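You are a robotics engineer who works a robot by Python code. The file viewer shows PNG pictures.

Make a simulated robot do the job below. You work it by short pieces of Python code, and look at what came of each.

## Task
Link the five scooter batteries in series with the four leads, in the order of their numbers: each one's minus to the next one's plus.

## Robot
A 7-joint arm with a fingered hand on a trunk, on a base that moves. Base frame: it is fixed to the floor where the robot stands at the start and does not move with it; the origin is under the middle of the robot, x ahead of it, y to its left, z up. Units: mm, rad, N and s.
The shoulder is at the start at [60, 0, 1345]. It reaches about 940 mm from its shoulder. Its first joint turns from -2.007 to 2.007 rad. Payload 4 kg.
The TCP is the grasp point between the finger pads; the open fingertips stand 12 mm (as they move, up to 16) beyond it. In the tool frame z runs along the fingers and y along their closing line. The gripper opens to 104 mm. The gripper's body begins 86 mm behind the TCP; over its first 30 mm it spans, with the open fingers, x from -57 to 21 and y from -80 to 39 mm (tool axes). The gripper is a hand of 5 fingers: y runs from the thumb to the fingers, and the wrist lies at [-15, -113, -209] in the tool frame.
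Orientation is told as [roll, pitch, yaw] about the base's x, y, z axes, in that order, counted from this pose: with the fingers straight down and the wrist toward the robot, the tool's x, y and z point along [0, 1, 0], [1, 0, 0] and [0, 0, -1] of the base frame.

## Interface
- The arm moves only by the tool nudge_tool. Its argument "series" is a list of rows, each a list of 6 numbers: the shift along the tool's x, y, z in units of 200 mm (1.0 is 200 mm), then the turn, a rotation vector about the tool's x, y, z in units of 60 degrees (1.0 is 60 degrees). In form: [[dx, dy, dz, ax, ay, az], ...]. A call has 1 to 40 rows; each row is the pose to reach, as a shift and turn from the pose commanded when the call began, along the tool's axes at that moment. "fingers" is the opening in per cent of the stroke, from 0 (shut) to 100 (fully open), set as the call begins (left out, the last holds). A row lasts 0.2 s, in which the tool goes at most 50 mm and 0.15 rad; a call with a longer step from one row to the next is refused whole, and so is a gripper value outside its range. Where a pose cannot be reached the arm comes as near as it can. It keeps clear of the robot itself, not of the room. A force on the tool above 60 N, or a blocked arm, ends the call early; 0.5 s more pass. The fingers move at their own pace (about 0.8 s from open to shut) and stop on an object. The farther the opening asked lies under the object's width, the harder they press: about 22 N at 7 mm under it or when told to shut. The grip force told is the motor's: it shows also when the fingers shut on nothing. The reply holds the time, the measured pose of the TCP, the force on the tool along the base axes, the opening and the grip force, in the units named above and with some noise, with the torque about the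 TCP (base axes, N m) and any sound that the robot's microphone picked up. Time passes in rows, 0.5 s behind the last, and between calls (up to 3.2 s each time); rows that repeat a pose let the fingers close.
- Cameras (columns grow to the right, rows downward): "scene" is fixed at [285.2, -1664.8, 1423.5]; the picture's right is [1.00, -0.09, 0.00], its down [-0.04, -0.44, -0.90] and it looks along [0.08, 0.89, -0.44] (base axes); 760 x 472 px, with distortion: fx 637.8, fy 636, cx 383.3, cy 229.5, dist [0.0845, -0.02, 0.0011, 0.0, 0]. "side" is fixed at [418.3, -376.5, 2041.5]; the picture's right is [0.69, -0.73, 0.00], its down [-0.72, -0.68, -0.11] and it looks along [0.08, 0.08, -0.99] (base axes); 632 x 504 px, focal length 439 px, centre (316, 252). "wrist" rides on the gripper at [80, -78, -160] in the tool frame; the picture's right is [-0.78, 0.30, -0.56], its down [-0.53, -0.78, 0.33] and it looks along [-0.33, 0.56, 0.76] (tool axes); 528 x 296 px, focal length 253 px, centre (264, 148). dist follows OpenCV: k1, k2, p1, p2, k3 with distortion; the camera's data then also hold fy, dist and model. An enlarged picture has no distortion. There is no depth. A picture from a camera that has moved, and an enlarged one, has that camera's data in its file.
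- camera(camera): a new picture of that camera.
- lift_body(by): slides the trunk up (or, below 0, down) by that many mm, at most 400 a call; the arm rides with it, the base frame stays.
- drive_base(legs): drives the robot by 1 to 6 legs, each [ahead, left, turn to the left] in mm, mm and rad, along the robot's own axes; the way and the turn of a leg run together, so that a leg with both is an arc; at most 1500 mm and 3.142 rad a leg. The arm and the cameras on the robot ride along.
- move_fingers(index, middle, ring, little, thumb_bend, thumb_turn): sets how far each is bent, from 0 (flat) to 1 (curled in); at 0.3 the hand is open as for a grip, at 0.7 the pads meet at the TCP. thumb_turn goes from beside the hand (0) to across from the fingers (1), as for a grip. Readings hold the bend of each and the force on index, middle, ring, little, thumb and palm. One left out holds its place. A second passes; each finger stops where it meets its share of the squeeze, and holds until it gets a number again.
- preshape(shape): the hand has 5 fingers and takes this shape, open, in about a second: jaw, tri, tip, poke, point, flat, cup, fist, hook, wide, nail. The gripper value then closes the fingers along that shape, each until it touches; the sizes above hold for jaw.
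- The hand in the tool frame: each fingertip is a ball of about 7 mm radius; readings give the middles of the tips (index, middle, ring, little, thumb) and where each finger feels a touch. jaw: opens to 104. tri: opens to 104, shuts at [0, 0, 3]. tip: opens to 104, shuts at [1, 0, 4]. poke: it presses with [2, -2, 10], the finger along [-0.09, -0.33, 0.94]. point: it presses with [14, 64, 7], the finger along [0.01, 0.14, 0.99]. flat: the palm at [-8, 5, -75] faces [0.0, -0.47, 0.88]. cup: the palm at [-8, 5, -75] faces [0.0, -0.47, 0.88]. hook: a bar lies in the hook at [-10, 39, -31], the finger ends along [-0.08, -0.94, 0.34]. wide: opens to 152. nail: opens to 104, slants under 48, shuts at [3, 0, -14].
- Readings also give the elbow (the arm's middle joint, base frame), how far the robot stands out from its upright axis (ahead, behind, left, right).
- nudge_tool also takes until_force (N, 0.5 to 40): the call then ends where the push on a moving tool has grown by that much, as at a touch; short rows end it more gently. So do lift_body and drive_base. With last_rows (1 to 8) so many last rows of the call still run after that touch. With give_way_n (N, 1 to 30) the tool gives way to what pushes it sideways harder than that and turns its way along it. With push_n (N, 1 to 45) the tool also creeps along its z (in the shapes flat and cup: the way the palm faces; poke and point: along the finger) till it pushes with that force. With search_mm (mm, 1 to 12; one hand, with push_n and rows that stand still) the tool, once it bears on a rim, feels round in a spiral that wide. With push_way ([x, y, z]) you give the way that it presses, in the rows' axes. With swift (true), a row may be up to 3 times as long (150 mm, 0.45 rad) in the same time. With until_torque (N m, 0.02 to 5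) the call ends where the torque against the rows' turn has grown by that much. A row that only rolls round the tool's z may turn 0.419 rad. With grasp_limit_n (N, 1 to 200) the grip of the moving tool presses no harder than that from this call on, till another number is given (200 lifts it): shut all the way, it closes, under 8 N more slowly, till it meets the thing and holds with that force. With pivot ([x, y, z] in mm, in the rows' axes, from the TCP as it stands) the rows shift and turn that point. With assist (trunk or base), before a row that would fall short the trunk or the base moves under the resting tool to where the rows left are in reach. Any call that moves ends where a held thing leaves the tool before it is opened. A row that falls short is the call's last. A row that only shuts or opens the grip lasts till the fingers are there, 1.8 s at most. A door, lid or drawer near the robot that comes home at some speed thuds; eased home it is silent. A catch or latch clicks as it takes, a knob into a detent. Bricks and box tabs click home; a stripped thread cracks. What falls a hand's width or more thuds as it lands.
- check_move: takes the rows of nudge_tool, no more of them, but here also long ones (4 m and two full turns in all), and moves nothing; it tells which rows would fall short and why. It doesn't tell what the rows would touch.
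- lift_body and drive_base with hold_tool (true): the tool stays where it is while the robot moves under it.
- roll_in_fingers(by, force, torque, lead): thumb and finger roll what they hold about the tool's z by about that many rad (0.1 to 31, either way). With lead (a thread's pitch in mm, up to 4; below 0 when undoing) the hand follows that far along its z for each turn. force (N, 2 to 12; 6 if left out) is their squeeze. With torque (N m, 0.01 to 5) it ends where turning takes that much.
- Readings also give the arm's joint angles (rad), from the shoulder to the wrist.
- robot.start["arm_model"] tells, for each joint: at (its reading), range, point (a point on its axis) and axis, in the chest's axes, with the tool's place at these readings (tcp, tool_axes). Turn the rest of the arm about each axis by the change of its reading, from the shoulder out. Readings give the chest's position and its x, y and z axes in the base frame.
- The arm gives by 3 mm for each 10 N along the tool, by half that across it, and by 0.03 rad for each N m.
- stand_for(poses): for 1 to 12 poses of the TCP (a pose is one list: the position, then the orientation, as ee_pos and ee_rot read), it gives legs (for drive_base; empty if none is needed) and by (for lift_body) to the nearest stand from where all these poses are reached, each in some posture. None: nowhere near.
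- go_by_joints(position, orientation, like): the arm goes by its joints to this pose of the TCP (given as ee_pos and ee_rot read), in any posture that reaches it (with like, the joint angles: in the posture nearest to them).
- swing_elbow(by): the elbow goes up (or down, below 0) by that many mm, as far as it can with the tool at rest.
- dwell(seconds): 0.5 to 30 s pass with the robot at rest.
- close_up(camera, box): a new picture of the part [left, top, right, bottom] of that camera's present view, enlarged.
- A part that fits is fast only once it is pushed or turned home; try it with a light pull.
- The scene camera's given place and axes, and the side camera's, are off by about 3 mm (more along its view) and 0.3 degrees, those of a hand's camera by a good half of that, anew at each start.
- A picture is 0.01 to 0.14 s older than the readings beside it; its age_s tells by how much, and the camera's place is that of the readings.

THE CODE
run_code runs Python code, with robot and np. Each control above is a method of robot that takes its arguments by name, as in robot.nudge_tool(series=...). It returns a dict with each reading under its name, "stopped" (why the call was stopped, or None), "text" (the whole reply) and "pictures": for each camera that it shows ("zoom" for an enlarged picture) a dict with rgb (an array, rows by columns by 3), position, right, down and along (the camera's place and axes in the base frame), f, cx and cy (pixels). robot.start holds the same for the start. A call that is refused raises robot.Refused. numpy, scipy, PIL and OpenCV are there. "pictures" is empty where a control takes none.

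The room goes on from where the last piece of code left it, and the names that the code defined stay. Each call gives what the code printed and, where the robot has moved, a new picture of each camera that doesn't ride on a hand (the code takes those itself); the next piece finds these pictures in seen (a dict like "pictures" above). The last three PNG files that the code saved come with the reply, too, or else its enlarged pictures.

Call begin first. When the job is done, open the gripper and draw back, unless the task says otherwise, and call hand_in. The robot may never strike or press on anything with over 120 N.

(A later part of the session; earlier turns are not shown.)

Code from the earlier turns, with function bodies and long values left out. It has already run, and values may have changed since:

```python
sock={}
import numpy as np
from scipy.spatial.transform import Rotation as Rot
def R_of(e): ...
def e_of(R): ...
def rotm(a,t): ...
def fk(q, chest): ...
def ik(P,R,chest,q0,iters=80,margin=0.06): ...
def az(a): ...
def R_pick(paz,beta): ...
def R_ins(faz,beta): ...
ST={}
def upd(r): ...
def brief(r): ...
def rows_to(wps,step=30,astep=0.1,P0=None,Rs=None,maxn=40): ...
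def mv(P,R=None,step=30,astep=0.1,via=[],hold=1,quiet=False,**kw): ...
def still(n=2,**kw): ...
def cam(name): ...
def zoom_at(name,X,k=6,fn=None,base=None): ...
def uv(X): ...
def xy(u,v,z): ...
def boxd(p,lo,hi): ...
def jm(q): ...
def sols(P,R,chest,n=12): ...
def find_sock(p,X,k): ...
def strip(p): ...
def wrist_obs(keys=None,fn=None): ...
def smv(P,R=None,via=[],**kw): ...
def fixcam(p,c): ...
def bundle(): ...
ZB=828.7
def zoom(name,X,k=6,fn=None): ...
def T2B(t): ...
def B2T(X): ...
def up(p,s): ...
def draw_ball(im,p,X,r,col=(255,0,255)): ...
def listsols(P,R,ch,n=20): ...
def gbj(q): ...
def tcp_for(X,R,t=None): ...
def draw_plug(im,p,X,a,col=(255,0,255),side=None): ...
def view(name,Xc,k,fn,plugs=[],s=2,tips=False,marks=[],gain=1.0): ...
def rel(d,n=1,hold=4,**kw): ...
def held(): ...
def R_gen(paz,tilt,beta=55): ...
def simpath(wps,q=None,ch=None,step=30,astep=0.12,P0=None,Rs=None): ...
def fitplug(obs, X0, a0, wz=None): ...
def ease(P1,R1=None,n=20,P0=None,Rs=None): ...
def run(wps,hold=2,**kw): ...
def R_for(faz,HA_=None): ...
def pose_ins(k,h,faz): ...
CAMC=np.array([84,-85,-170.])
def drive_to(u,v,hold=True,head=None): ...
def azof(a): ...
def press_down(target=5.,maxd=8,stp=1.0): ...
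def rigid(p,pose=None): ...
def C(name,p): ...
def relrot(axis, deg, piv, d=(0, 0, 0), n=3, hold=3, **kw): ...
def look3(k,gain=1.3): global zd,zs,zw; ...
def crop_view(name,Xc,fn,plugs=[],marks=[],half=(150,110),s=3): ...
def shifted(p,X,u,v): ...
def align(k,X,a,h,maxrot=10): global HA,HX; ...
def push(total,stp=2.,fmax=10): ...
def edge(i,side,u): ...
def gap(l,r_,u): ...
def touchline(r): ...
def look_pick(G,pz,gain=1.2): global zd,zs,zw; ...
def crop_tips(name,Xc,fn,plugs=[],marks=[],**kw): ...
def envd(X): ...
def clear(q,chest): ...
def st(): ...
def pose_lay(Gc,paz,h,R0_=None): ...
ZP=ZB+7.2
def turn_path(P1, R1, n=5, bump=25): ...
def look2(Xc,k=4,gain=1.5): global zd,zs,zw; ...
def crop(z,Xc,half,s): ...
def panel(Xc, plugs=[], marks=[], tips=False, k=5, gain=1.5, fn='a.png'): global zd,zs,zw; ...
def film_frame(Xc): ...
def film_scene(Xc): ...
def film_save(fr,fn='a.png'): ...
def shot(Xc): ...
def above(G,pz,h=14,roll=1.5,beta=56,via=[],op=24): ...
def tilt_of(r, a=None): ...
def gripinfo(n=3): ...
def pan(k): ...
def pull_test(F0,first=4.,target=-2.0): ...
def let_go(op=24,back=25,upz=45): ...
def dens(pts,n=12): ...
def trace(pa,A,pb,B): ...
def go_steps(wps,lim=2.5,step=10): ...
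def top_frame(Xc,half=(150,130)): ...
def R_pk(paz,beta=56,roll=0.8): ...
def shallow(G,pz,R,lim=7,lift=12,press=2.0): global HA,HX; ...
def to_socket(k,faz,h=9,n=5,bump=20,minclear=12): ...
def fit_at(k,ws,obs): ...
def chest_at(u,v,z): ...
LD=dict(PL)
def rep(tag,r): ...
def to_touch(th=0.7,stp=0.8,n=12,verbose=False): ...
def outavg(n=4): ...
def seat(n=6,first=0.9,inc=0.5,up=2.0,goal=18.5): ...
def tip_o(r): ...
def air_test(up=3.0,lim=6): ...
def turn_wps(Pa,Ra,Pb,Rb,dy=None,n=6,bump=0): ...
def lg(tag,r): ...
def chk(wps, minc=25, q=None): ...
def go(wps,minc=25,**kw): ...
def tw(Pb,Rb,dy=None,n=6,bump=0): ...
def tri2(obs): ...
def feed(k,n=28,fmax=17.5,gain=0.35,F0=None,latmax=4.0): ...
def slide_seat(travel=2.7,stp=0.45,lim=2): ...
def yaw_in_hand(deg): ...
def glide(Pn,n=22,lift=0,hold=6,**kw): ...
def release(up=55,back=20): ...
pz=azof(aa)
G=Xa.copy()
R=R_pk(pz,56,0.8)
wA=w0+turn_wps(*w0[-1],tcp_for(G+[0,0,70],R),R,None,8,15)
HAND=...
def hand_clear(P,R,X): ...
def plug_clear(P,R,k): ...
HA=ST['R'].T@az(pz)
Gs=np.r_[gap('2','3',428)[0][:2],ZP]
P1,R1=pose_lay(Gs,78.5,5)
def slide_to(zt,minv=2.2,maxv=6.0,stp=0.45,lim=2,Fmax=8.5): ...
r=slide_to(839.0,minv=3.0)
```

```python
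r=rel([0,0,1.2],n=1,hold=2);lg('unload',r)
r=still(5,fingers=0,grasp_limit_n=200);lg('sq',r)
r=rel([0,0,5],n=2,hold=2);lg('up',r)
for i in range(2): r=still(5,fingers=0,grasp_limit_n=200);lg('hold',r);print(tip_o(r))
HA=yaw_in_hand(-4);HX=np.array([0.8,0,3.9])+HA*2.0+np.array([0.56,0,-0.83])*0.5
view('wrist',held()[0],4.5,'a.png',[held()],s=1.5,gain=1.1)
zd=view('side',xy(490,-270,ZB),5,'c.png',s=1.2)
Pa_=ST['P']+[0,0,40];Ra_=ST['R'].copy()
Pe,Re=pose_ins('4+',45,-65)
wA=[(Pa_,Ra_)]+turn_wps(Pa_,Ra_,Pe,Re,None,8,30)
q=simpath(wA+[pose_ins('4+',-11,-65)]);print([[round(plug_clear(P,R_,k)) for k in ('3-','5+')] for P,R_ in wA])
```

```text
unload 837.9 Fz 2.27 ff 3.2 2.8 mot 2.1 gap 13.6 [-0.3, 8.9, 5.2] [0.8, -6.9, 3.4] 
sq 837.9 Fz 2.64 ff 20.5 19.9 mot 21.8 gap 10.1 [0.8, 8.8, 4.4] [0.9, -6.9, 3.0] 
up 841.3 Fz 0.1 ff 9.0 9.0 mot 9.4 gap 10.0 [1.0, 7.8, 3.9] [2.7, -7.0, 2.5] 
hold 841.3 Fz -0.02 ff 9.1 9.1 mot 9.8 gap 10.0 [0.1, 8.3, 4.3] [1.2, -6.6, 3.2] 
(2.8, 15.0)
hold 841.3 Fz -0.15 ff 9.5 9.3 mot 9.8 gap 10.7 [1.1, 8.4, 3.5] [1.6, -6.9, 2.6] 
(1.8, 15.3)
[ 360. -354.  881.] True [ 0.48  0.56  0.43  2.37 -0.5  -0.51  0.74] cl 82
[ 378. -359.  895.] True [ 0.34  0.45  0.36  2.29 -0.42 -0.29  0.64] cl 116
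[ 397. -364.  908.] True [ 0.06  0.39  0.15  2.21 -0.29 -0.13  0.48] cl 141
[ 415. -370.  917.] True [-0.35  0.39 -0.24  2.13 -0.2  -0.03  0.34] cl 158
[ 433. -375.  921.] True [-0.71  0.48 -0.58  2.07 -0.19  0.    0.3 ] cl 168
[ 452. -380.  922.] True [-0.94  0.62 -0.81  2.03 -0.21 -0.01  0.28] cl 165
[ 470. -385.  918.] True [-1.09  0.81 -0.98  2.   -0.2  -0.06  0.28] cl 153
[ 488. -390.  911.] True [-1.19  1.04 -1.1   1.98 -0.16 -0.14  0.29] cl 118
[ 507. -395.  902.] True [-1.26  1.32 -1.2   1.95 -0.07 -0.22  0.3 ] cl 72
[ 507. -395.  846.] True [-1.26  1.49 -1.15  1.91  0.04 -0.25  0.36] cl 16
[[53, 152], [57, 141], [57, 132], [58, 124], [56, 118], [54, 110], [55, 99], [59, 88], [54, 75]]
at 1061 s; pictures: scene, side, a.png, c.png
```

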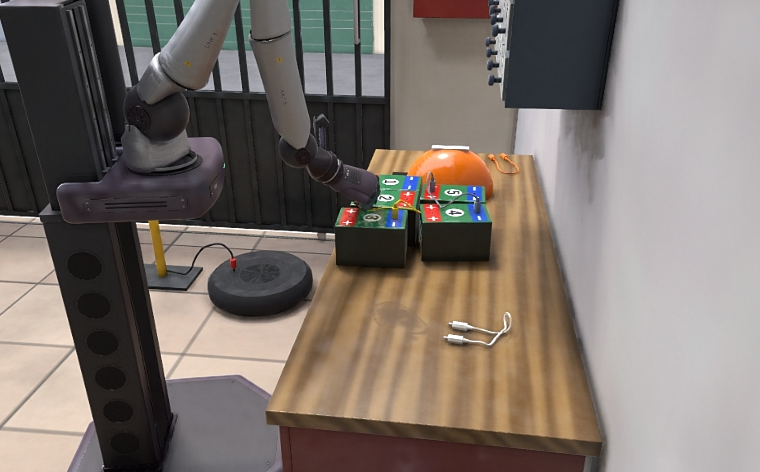

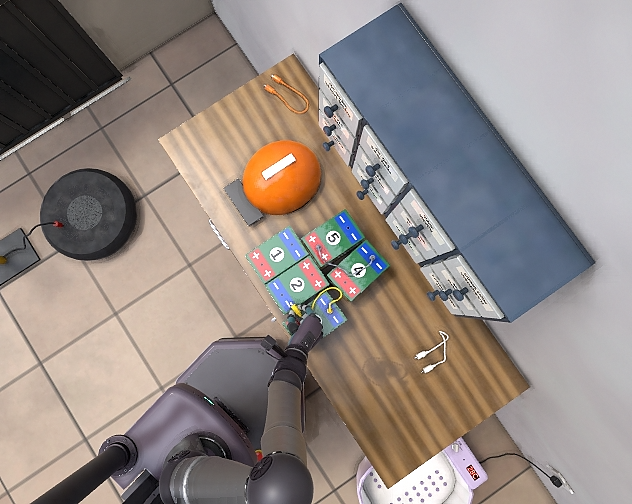

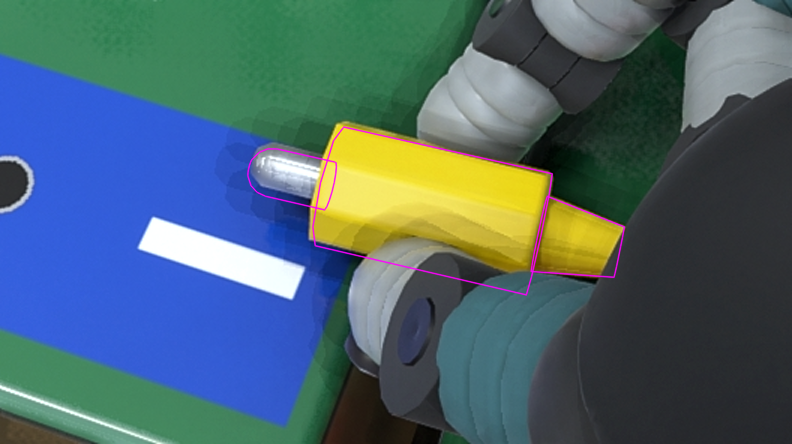

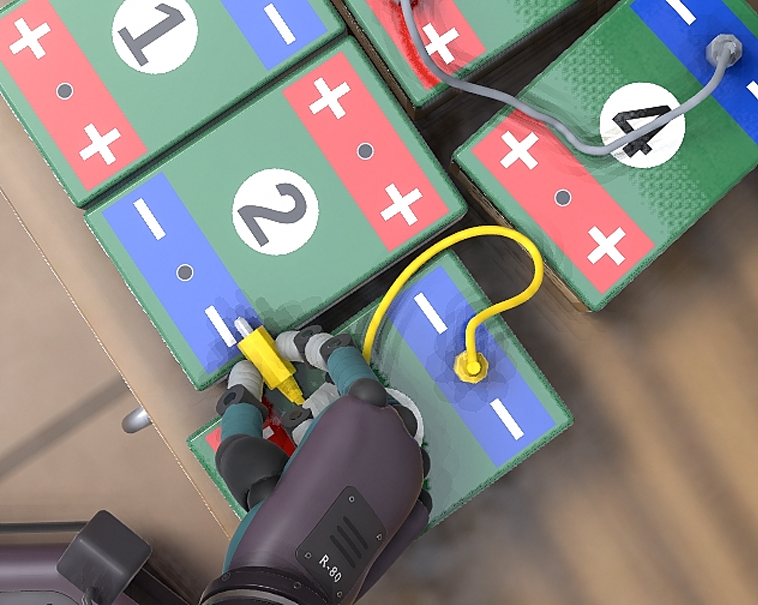

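```python
def sim_q(wps,q=None):
    q=ST['q'].copy() if q is None else q;Pa,Ra=ST['P'],ST['R'];cl=1e9;okk=True;m6=9
    for P,R in wps:
        P=np.array(P,float);rv=Rot.from_matrix(Ra.T@R).as_rotvec();n=int(max(1,np.ceil(np.linalg.norm(P-Pa)/30),np.ceil(np.linalg.norm(rv)/0.12)))
        for k in range(1,n+1):
            q,ok=ik(Pa+(P-Pa)*k/n,Ra@Rot.from_rotvec(rv*k/n).as_matrix(),ST['chest'],q);okk&=bool(ok);cl=min(cl,clear(q,ST['chest']));m6=min(m6,abs(q[5]))
        Pa,Ra=P,R
    return okk,round(cl),round(m6,2),np.round(q,2)
for fm in (-110,-90,-65,-30,-10):
  for um in (428,500):
    Rm=R_for(fm);w=[(Pa_,Ra_)]+turn_wps(Pa_,Ra_,xy(um,-255,915),Rm,None,6,10);w+=turn_wps(*w[-1],Pe,Re,None,4,8)
    print(fm,um,sim_q(w))
```

```text
-110 428 (True, 72, np.float64(0.04), array([-1.21,  1.2 , -1.1 ,  1.95,  0.37, -0.24, -0.24]))
-110 500 (True, 72, np.float64(0.04), array([-1.23,  1.24, -1.13,  1.95,  0.22, -0.23, -0.05]))
-90 428 (True, 72, np.float64(0.01), array([-1.22,  1.22, -1.11,  1.95,  0.32, -0.24, -0.17]))
-90 500 (True, 72, np.float64(0.02), array([-1.24,  1.26, -1.15,  1.95,  0.16, -0.23,  0.02]))
-65 428 (True, 72, np.float64(0.05), array([-1.22,  1.22, -1.11,  1.95,  0.32, -0.24, -0.17]))
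-65 500 (True, 72, np.float64(0.04), array([-1.24,  1.26, -1.15,  1.95,  0.16, -0.23,  0.02]))
-30 428 (True, 72, np.float64(0.16), array([-1.11,  1.05, -0.93,  1.96,  0.75, -0.34, -0.76]))
-30 500 (True, 72, np.float64(0.12), array([-1.14,  1.1 , -0.98,  1.95,  0.67, -0.31, -0.63]))
-10 428 (True, 72, np.float64(0.14), array([-0.76,  0.81, -0.47,  1.96,  0.97, -0.63, -1.28]))
-10 500 (True, 72, np.float64(0.1), array([-0.79,  0.83, -0.51,  1.96,  0.96, -0.61, -1.25]))
at 1061 s; pictures: none, as the robot has not moved
```

```python
wA=[(Pa_,Ra_)]+turn_wps(Pa_,Ra_,Pe,Re,None,8,30)
r=go(wA,astep=0.11,hold=3);st();print(r['elbow'])
pan('4+')
zs=view('scene',xy(540,-280,850),4.5,'b.png',s=1.2)
zd=view('side',xy(540,-270,ZB),4.5,'c.png',s=1.2)
```

```text
chk True 72 [-1.26  1.32 -1.2   1.95 -0.07 -0.22  0.3 ]
go 901.6 Fz 0.07 ff 9.2 9.1 mot 10.0 gap 10.9 [1.2, 7.5, 3.9] [0.5, -7.2, 2.7] 
q [-1.26  1.31 -1.19  1.95 -0.05 -0.23  0.28] chest [ -94.7 -438.6 1084.1    0. ] clear 73
[66.3, -114.9, 1173.9]
at 1065 s; pictures: scene, side, a.png, b.png, c.png
```

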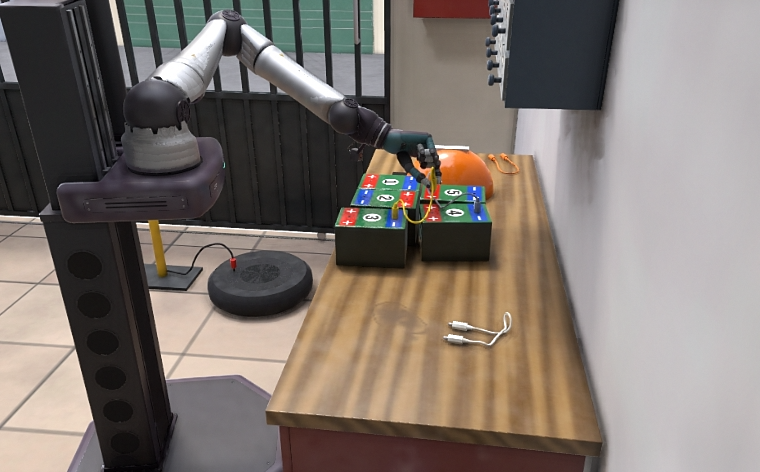

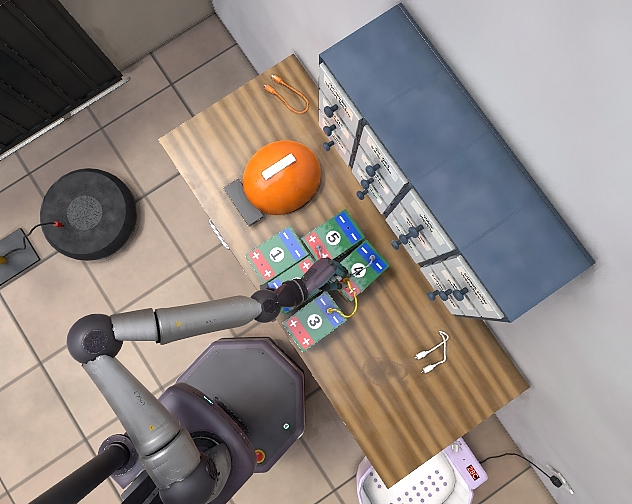

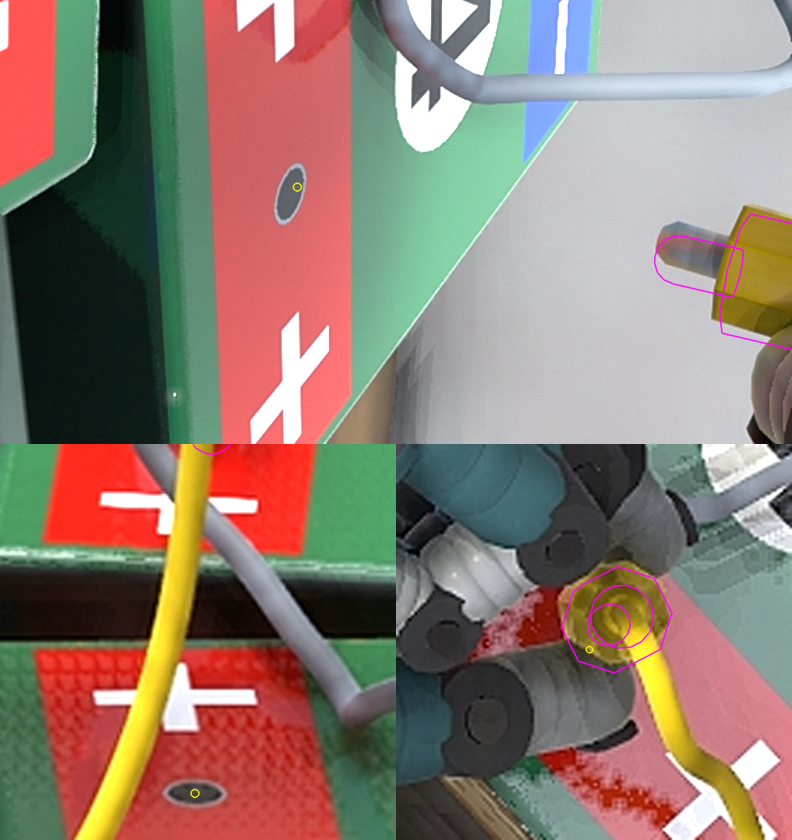

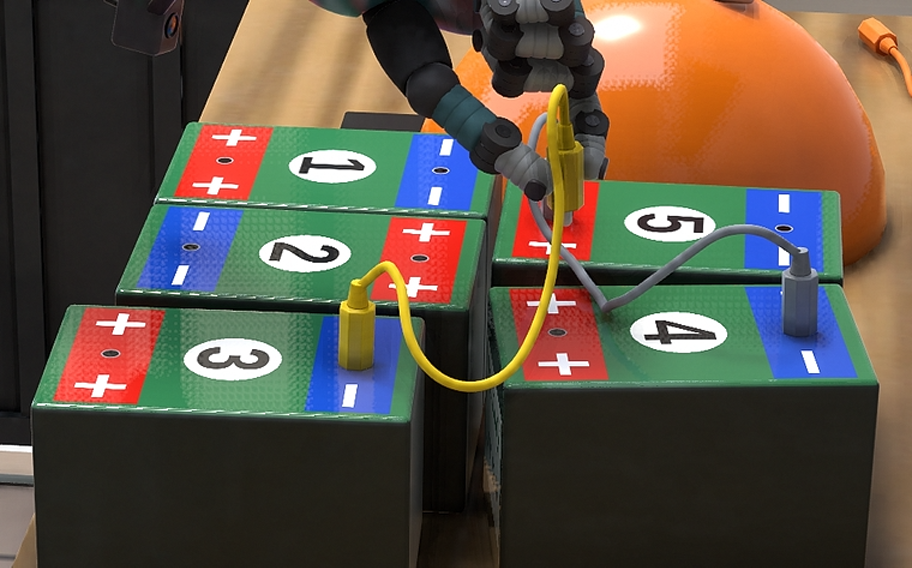

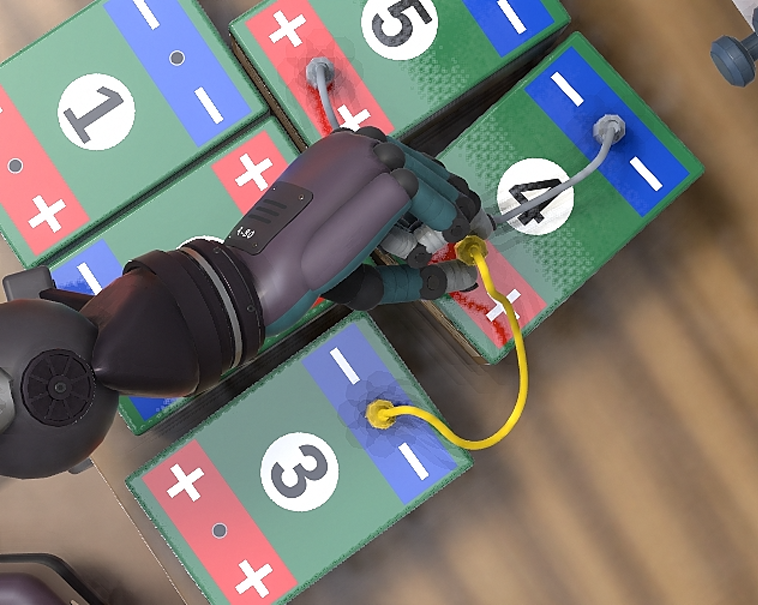

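```python
r=go([pose_ins('4+',9,-65)],step=10,hold=3,minc=20)
pan('4+')
```

```text
chk True 36 [-1.26  1.43 -1.16  1.93  0.02 -0.25  0.32]
go 865.8 Fz -0.19 ff 9.3 9.2 mot 9.8 gap 10.9 [0.4, 7.3, 4.0] [0.8, -8.0, 3.2]
at 1067 s; pictures: scene, side, a.png
```

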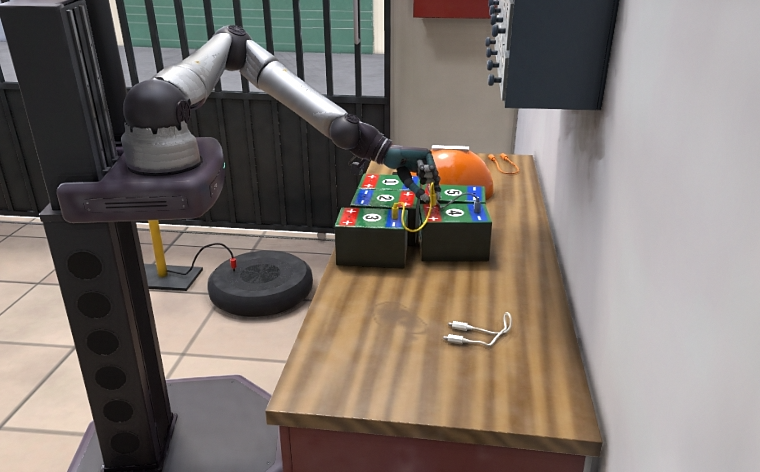

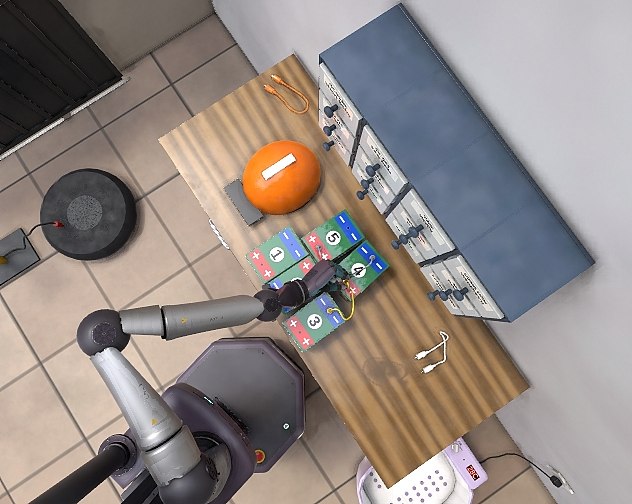

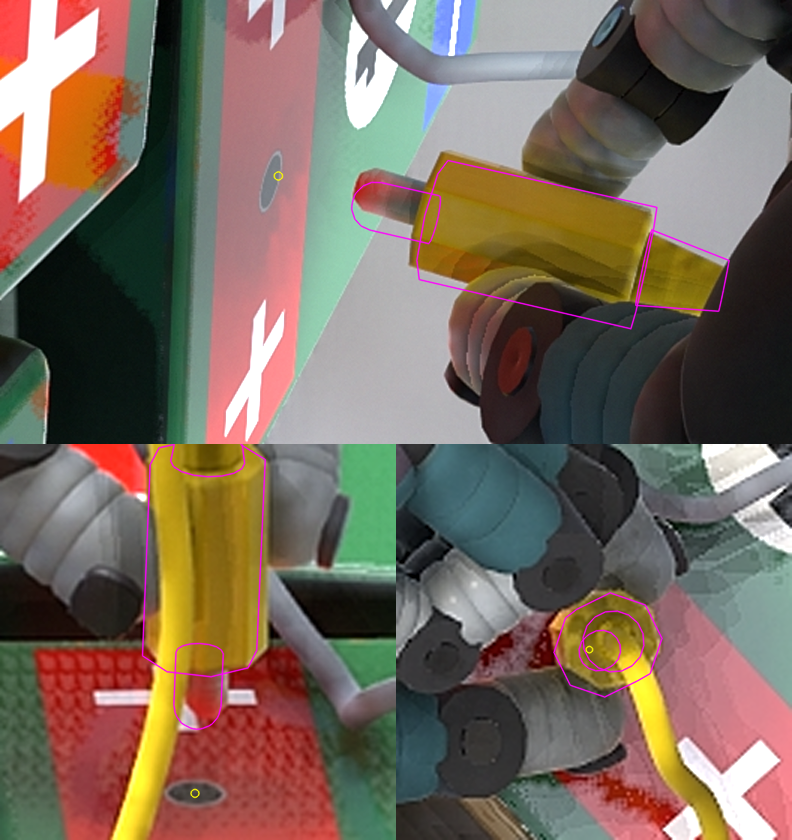

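```python
X,a=fit_at('4+',(271,181),[('w',376,193,20),('w',644,268,-12.7),('s',206,705,20),('s',210,452,-12.7),('d',607,640,-12.7)])
r=align('4+',X,a,2.5);lg('al',r)
panel(sock['4+']+[0,0,15],[held()],[sock['4+']],k=4.5)
```

```text
res [-0.   0.4 -0.4 -0.1  0.2 -0.8 -0.5  0.5  0.3 -0.5]
axis [ 0.04  0.01 -1.  ] tip-sock [1.37 0.3  9.67]
pos [504.7, -395.3, 858.3] rot [-0.968, -0.027, 0.43] F [-0.35, 0.16, -0.28] gap 10.9 ff 9.6 stop None
   | touch: [[1.3, 8.7, 4.3], -, -, -, [0.9, -6.7, 2.5]]
[9.2, 0.0, 0.0, 0.0, 9.2, 0.1]
al 858.3 Fz -0.28 ff 9.2 9.2 mot 9.6 gap 10.9 [1.3, 8.7, 4.3] [0.9, -6.7, 2.5]
at 1068 s; pictures: scene, side, a.png
```

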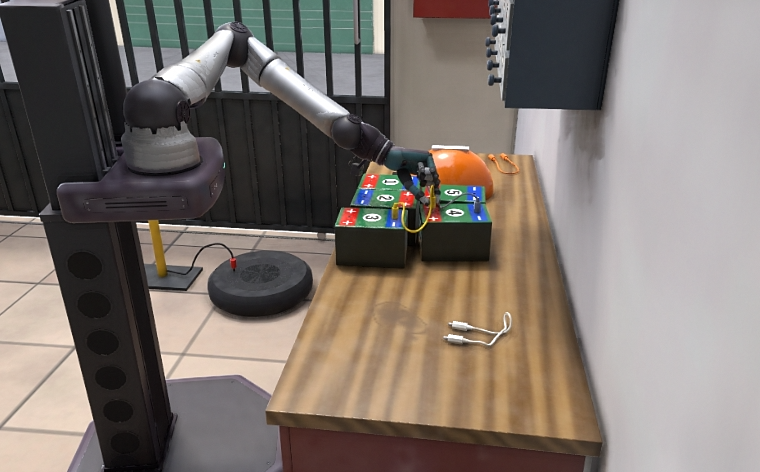

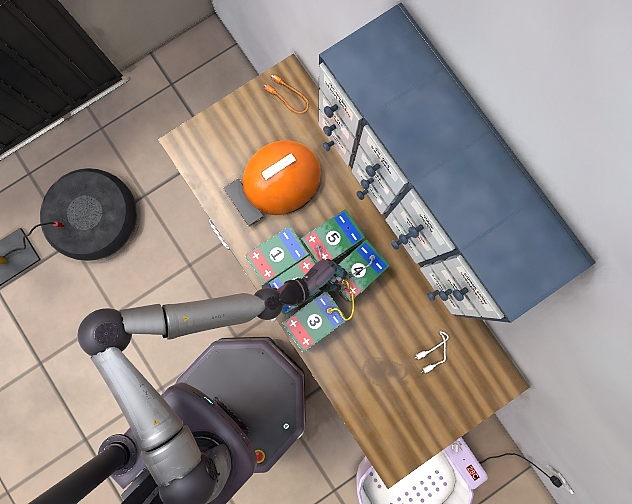

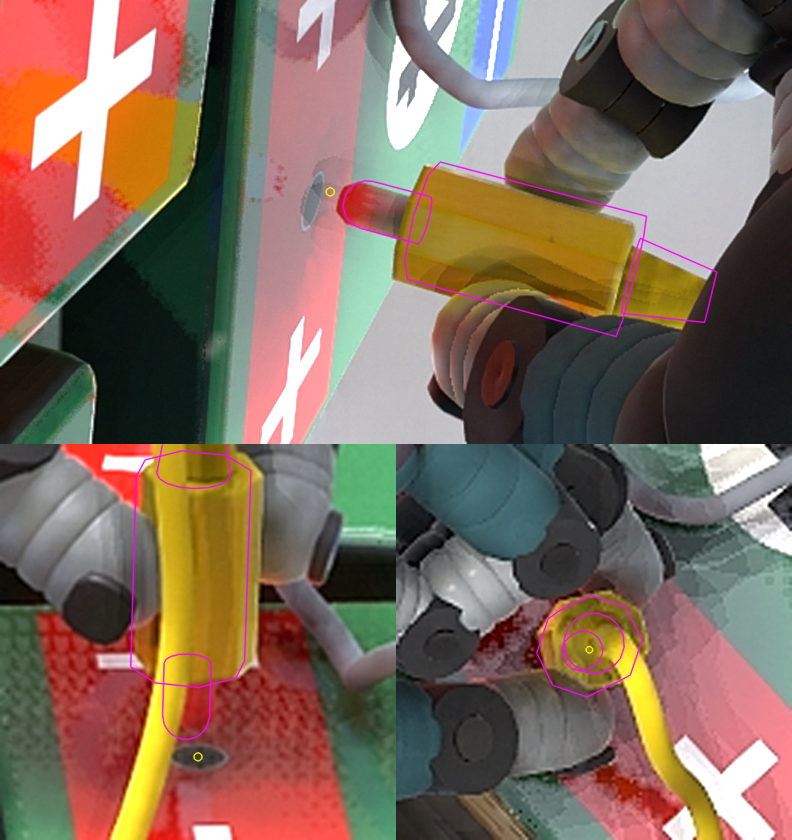

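```python
X,a=fit_at('4+',(314,201),[('w',360,206,20),('w',620,275,-12.7),('s',190,716,20),('s',205,470,-12.7),('d',598,638,-12.7)])
d=sock['4+']+[0,0,1.2]-(X+a*23);print(d)
r=rel(d,n=1,hold=2);lg('al',r)
assert min(r['finger forces'][0],r['finger forces'][4])>8.9
F0,ok=feed('4+');print(ok)
panel(sock['4+']+[0,0,15],[],[sock['4+']],k=4.5)
```

```text
res [-0.5  0.1 -0.   0.3  0.2 -0.5 -0.2  0.   0.1 -0.4]
axis [-0.01  0.01 -1.  ] tip-sock [-0.69  1.33  2.44]
[ 0.69 -1.33 -1.24]
al 858.1 Fz -0.45 ff 9.3 9.2 mot 9.8 gap 10.9 [1.6, 8.1, 4.1] [1.1, -7.4, 2.9] 
[ 0.   0.  -0.8] 856.0 F [ 0.3 -0.   0.2] 9.1 9.1 [[0.7, 8.3, 4.3], [1.5, -6.6, 3.4]]
[ 0.   0.  -1.6] 856.0 F [-0.1 -0.4 -0.4] 9.2 9.1 [[0.5, 8.0, 3.7], [0.8, -7.1, 3.1]]
[ 0.   0.  -2.4] 854.8 F [ 0.1 -0.4 -0. ] 9.0 9.3 [[1.5, 7.5, 3.8], [0.8, -8.0, 3.0]]
[ 0.   0.  -3.2] 854.6 F [0.1 0.1 0.7] 9.2 9.2 [[1.2, 8.0, 4.5], [1.5, -7.3, 3.1]]
[ 0.  0. -4.] 853.4 F [-0.4 -0.   1.2] 9.4 9.3 [[0.7, 8.0, 3.8], [0.4, -6.6, 3.0]]
[ 0.   0.  -4.8] 853.1 F [0.2 0.2 1.9] 13.5 12.2 [[2.2, 7.8, 2.7], [1.2, -7.1, 3.5]]
[ 0.   0.  -5.6] 852.6 F [-0.8 -0.1  2.5] 19.2 20.3 [[1.0, 8.3, 4.3], [0.9, -6.7, 2.7]]
[-0.3 -0.  -6.4] 850.7 F [-0.7 -0.3  4.2] 20.1 20.6 [[1.8, 8.0, 4.3], [1.8, -6.8, 3.4]]
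[-0.5 -0.1 -7.6] 850.5 F [ 0.2 -0.1  4.4] 20.6 20.4 [[0.8, 7.0, 3.9], [1.0, -7.3, 3.5]]
[-0.5 -0.1 -8.8] 851.9 F [-0.3 -0.1  6. ] 20.4 21.1 [[0.8, 8.4, 3.9], [1.8, -7.3, 3.4]]
[ -0.5  -0.1 -10. ] 851.7 F [-0.8  0.4  6.9] 20.8 20.7 [[1.1, 8.0, 4.1], [1.1, -7.3, 3.3]]
[ -0.8   0.  -11.2] 849.5 F [0.4 0.2 8.8] 21.1 20.7 [[0.5, 7.9, 4.2], [-0.1, -6.8, 3.4]]
[ -0.8   0.  -12.4] 848.5 F [ 0.3  0.4 10.4] 20.9 20.6 [[1.2, 8.4, 4.3], [0.1, -7.1, 3.3]]
[ -0.7   0.2 -13.6] 848.1 F [ 0.1  0.1 11.2] 20.9 21.3 [[1.6, 7.9, 4.0], [0.3, -6.9, 3.0]]
[ -0.7   0.2 -14.8] 847.0 F [ 0.  -0.4 12.6] 22.0 22.3 [[0.8, 7.9, 4.7], [0.3, -7.3, 2.5]]
[ -0.7   0.2 -16. ] 844.3 F [-0.9 -0.4  9.7] 21.0 22.4 [[1.2, 8.1, 4.0], [1.2, -7.2, 2.7]] heard: snap
[ -1.    0.  -17.2] 844.9 F [-0.8 -0.5 10.4] 21.3 22.0 [[1.3, 7.4, 4.5], [0.9, -7.2, 3.1]]
[ -1.3  -0.2 -18.4] 844.5 F [ 0.1 -0.3 13.1] 21.9 22.0 [[1.3, 7.1, 3.7], [1.6, -6.4, 3.0]]
True
at 1087 s; pictures: scene, side, a.png
```

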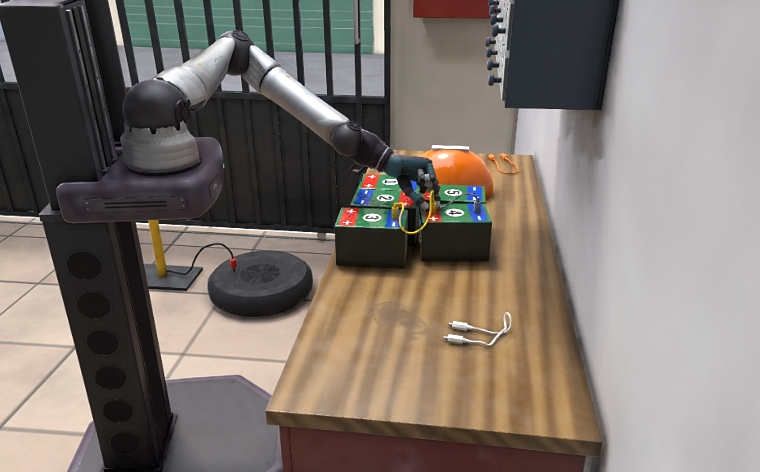

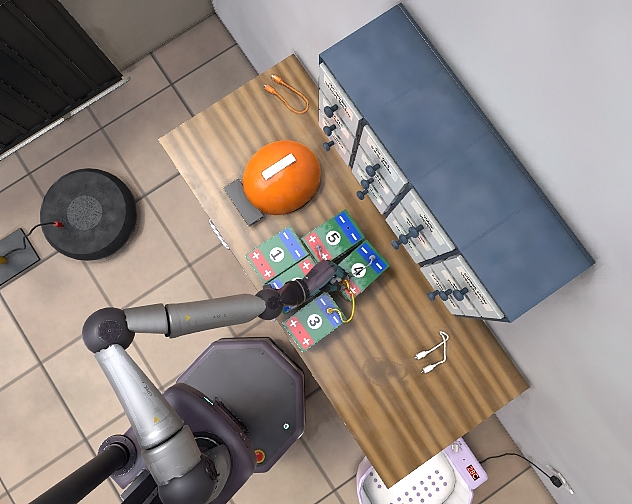

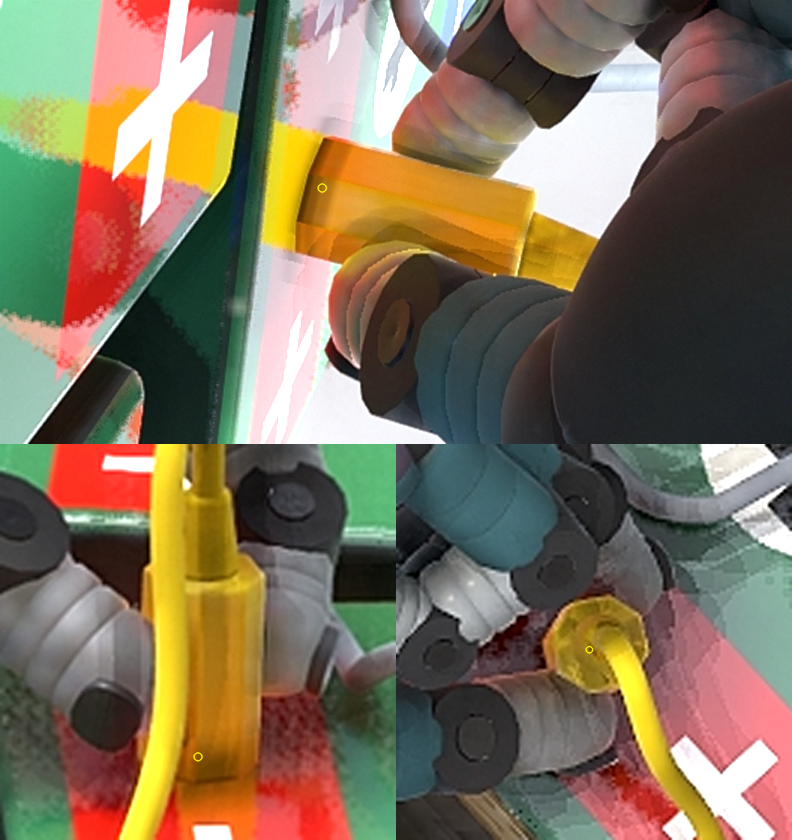

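```python
pull_test(F0)
release(70,20)
r=rel([-30,10,50],n=3,hold=1);lg('up',r)
zs=view('scene',xy(540,-240,840),4,'b.png',s=1.2,gain=1.2)
```

```text
pull [ 0.66 -0.33  6.32] []
pull [0.34 0.28 2.98] []
pull [ 2.52 -0.51  1.72] []
pull [ 2.32 -0.82  2.3 ] []
pull [ 1.2  -0.81 -2.17] []
free 914.9 Fz 0 ff 0.1 0.0 mot 0.0 gap 26.5 None None 
up 965.4 Fz 0 ff 0.0 0.0 mot 0.1 gap 26.5 None None
at 1097 s; pictures: scene, side, b.png
```

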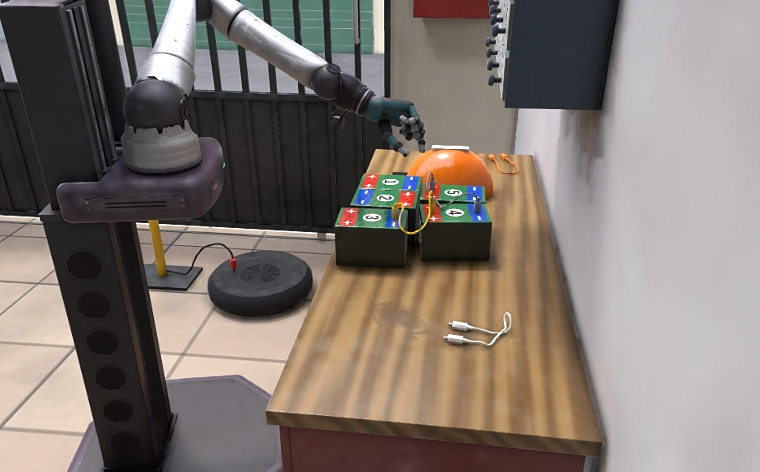

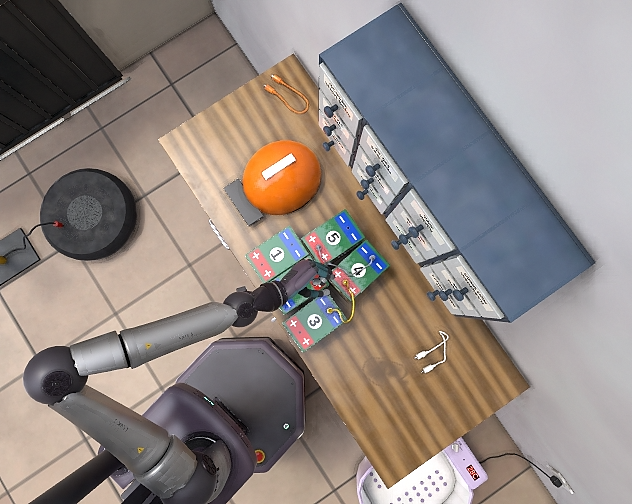

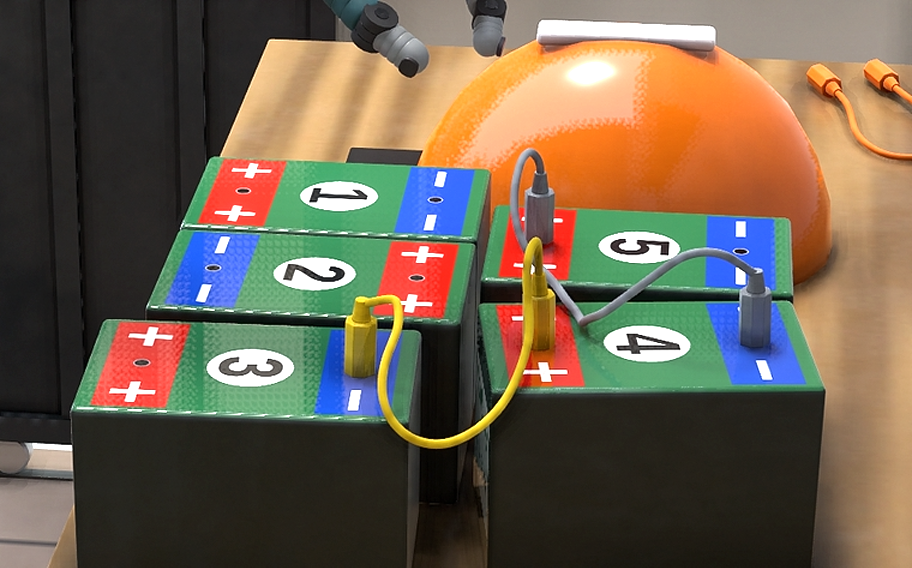

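```python
zd1=view('side',np.array([520,-730,737.]),5,'b.png',s=1.2)
zs2=view('scene',np.array([530,-730,737.]),5,'c.png',s=1.2)
Xw,aw=LD['w2'];pz=azof(aw);Rv=R_pk(pz,88,0.5);G=Xw.copy();G[2]=738
Ph=tcp_for(G+[0,0,70],Rv)
for dy in (+1,-1):
    w=[(xy(520,-420,990),R_for(-30))];w+=turn_wps(*w[-1],xy(560,-560,900),R_pk(pz,88,0.5),None,8,0)+[(Ph,Rv),(tcp_for(G,Rv),Rv)]
    print(sim_q(w));break
q=simpath(w)
Gs=np.r_[gap('2','3',432)[0][:2],ZP];Rg=R_pk(78.5,88,0.5);R2=R_pk(78.5,56,0.8)
w2_=[(tcp_for(G+[0,0,30],Rv),Rv)];w2_+=turn_wps(*w2_[-1],xy(470,-450,880),Rg,None,4,0)+[(tcp_for(Gs+[0,0,25],Rg),Rg),(tcp_for(Gs,Rg),Rg),(tcp_for(Gs,R2),R2)]
q=simpath(w2_,q=q,P0=tcp_for(G,Rv),Rs=Rv)
```

```text
(True, 88, np.float64(0.27), array([ 0.48,  1.63, -0.96,  0.49, -1.58, -1.63,  0.96]))
[ 416. -523.  990.] True [-0.72  0.77 -1.33  2.33 -0.89 -1.28 -0.19] cl 150
[ 417. -541.  979.] True [-0.6   0.78 -1.3   2.24 -1.07 -1.3  -0.07] cl 200
[ 419. -559.  968.] True [-0.48  0.81 -1.27  2.13 -1.21 -1.35  0.06] cl 198
[ 420. -577.  956.] True [-0.37  0.85 -1.24  2.02 -1.34 -1.41  0.18] cl 188
[ 421. -595.  945.] True [-0.27  0.91 -1.21  1.89 -1.44 -1.47  0.29] cl 181
[ 422. -614.  934.] True [-0.17  0.97 -1.17  1.76 -1.53 -1.54  0.4 ] cl 175
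[ 423. -632.  922.] True [-0.08  1.04 -1.14  1.61 -1.6  -1.62  0.5 ] cl 170
[ 424. -650.  911.] True [ 0.01  1.11 -1.12  1.45 -1.66 -1.7   0.61] cl 168
[ 425. -668.  900.] True [ 0.1   1.19 -1.09  1.28 -1.71 -1.78  0.72] cl 170
[ 498. -743.  812.] True [ 0.43  1.5  -0.99  0.6  -1.6  -1.71  0.97] cl 157
[ 498. -743.  742.] True [ 0.48  1.63 -0.96  0.49 -1.58 -1.63  0.96] cl 88
[ 498. -743.  772.] True [ 0.45  1.57 -0.97  0.55 -1.59 -1.66  0.96] cl 118
[ 464. -693.  799.] True [ 0.18  1.34 -0.97  1.22 -1.5  -1.5   0.93] cl 127
[ 430. -642.  826.] True [-0.03  1.17 -1.    1.65 -1.38 -1.32  1.02] cl 155
[ 395. -592.  853.] True [-0.28  1.01 -1.06  2.   -1.25 -1.1   1.18] cl 170
[ 361. -541.  880.] True [-0.62  0.85 -1.17  2.25 -1.15 -0.79  1.44] cl 156
[ 364. -352.  864.] True [-1.16  0.78 -1.02  2.26 -0.99 -0.33  1.75] cl 113
[ 364. -352.  839.] True [-1.16  0.91 -1.01  2.25 -0.87 -0.42  1.72] cl 88
[ 364. -354.  839.] True [-0.75  1.01 -0.89  2.33 -0.7  -1.17  1.62] cl 59
at 1097 s; pictures: b.png, c.png
```

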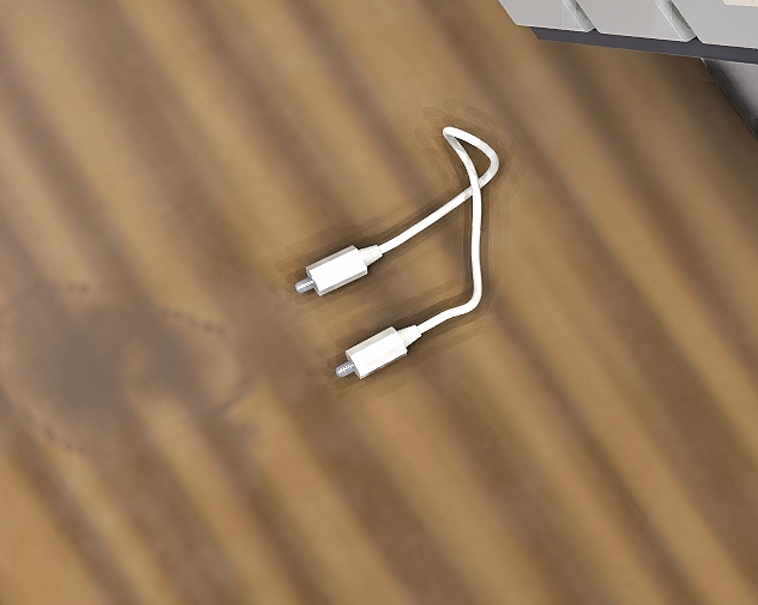

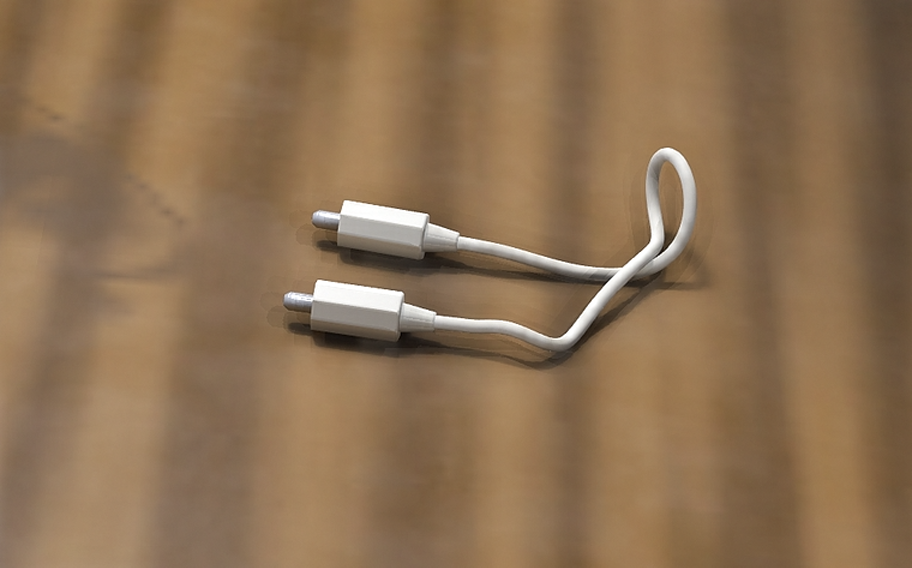

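```python
Xw,aw=fitplug([(zd1,336,373,22.5),(zd1,419,330,-22),(zs2,284,300,22.5),(zs2,435,321,-22)],np.r_[498,-743,738.],az(158));print(Xw,azof(aw))
r=go([(xy(520,-420,990),R_for(-30))])
r=upd(robot.swing_elbow(by=120));print(r['elbow'],ST['q'])
pz=azof(aw);Rv=R_pk(pz,92,0.5);G=Xw-[0.5,1.0,0];G[2]=738
w=tw(xy(560,-560,900),Rv,None,8)+[(tcp_for(G+[0,0,70],Rv),Rv)]
print(sim_q(w+[(tcp_for(G,Rv),Rv)]))
r=go(w,hold=0,fingers=22)
r=go([(tcp_for(G+[0,0,12],Rv),Rv)],step=15,hold=3)
panel(G,[(G,az(pz))],tips=True,k=4.5,gain=1.0)
```

```text
res [ 0.4 -0.2 -0.4  0.2  0.3  0.1 -0.3 -0.1]
[ 497.87 -743.11  738.21] 160.2527621917416
chk True 150 [-0.72  0.77 -1.33  2.33 -0.89 -1.28 -0.19]
go 990.8 Fz 0.42 ff 0.0 0.0 mot 0.1 gap 26.5 None None 
[59.2, -460.1, 1418.3] [ 0.2   0.28 -0.2   2.34 -0.91 -0.76 -0.67]
(True, 89, np.float64(0.74), array([ 0.59,  1.47, -0.31,  0.64, -2.19, -1.39,  0.9 ]))
chk True 159 [ 0.57  1.32 -0.33  0.73 -2.21 -1.45  0.92]
go 812.2 Fz 0 ff 0.0 0.0 mot 0.1 gap 24.7 None None 
chk True 101 [ 0.58  1.44 -0.34  0.67 -2.18 -1.41  0.89]
go 753.7 Fz -0.27 ff 0.1 0.0 mot 0.0 gap 24.7 None None
at 1107 s; pictures: scene, side, a.png
```

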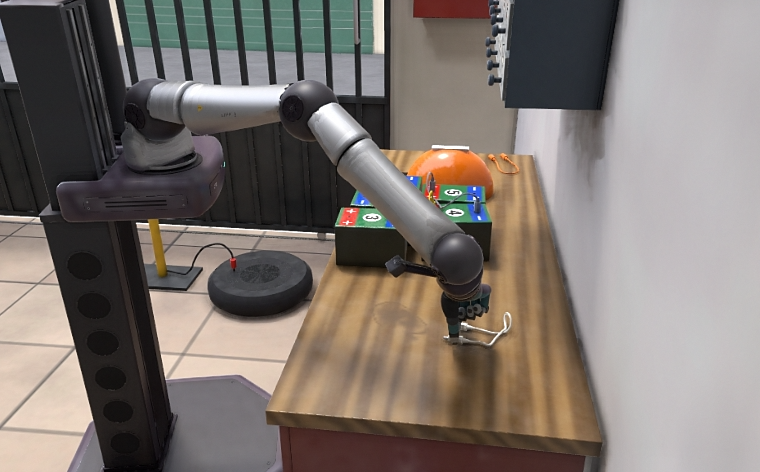

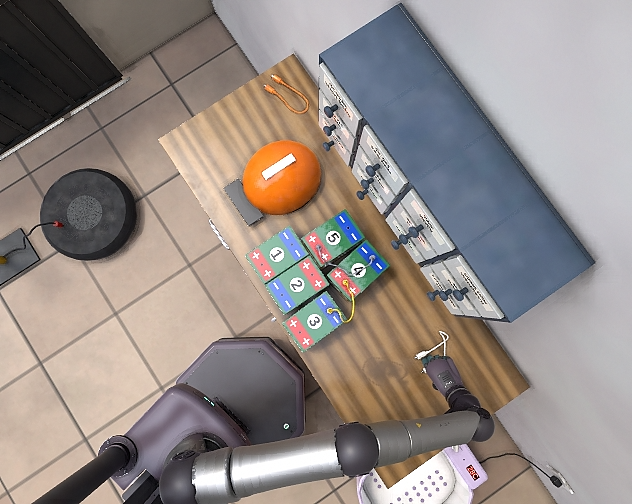

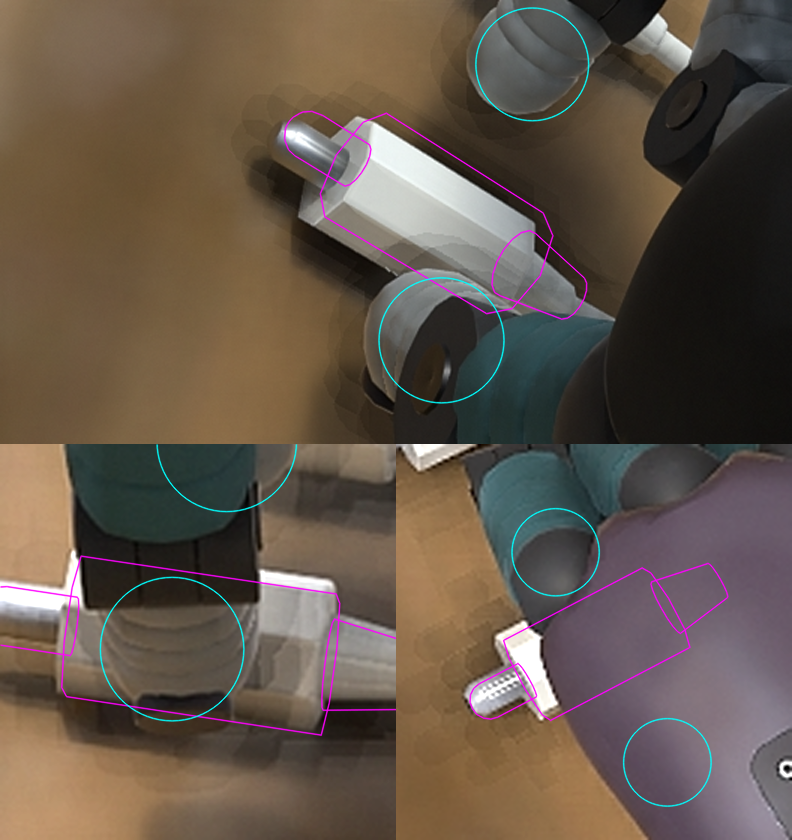

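```python
r=rel([-1.0,-0.6,-8],n=3,hold=2)
r=to_touch(th=1.5,stp=0.8);lg('touch',r)
r=still(6,fingers=0,grasp_limit_n=9);lg('sq',r)
HA=ST['R'].T@az(pz);HX=np.array([0.5,0,4.8])
r=rel([0,0,12],n=2,hold=1);lg('up',r)
assert min(r['finger forces'][0],r['finger forces'][4])>3.3
Gs=np.r_[gap('2','3',432)[0][:2],ZP];Rg=R_pk(78.5,92,0.5)
w=[(ST['P']+[0,0,25],ST['R'].copy())];w+=turn_wps(*w[-1],xy(450,-440,880),Rg,None,5,0)+[(tcp_for(Gs+[0,0,35],Rg),Rg),(tcp_for(Gs+[0,0,6],Rg),Rg)]
r=go(w,step=22,hold=3)
panel(Gs,[held()],[Gs-[0,0,7.2]],tips=True,k=4.5,gain=1.0)
```

```text
touch 741.5 Fz 1.53 ff 2.2 0.1 mot 0.0 gap 22.0 [2.9, 20.3, 13.2] None 
sq 741.1 Fz 2.37 ff 9.6 7.6 mot 9.3 gap 12.0 [1.8, 6.7, 6.0] [-0.8, -8.5, 2.9] 
up 753.2 Fz 0 ff 7.6 7.7 mot 8.7 gap 11.9 [0.7, 6.1, 3.8] [-0.3, -9.5, 3.4] 
chk True 95 [-0.93  0.67 -0.67  2.24  0.07 -0.16  0.6 ]
go 843.7 Fz -0.38 ff 7.1 7.2 mot 8.6 gap 11.6 [1.2, 6.5, 4.1] [0.6, -8.7, 3.2]
at 1122 s; pictures: scene, side, a.png
```

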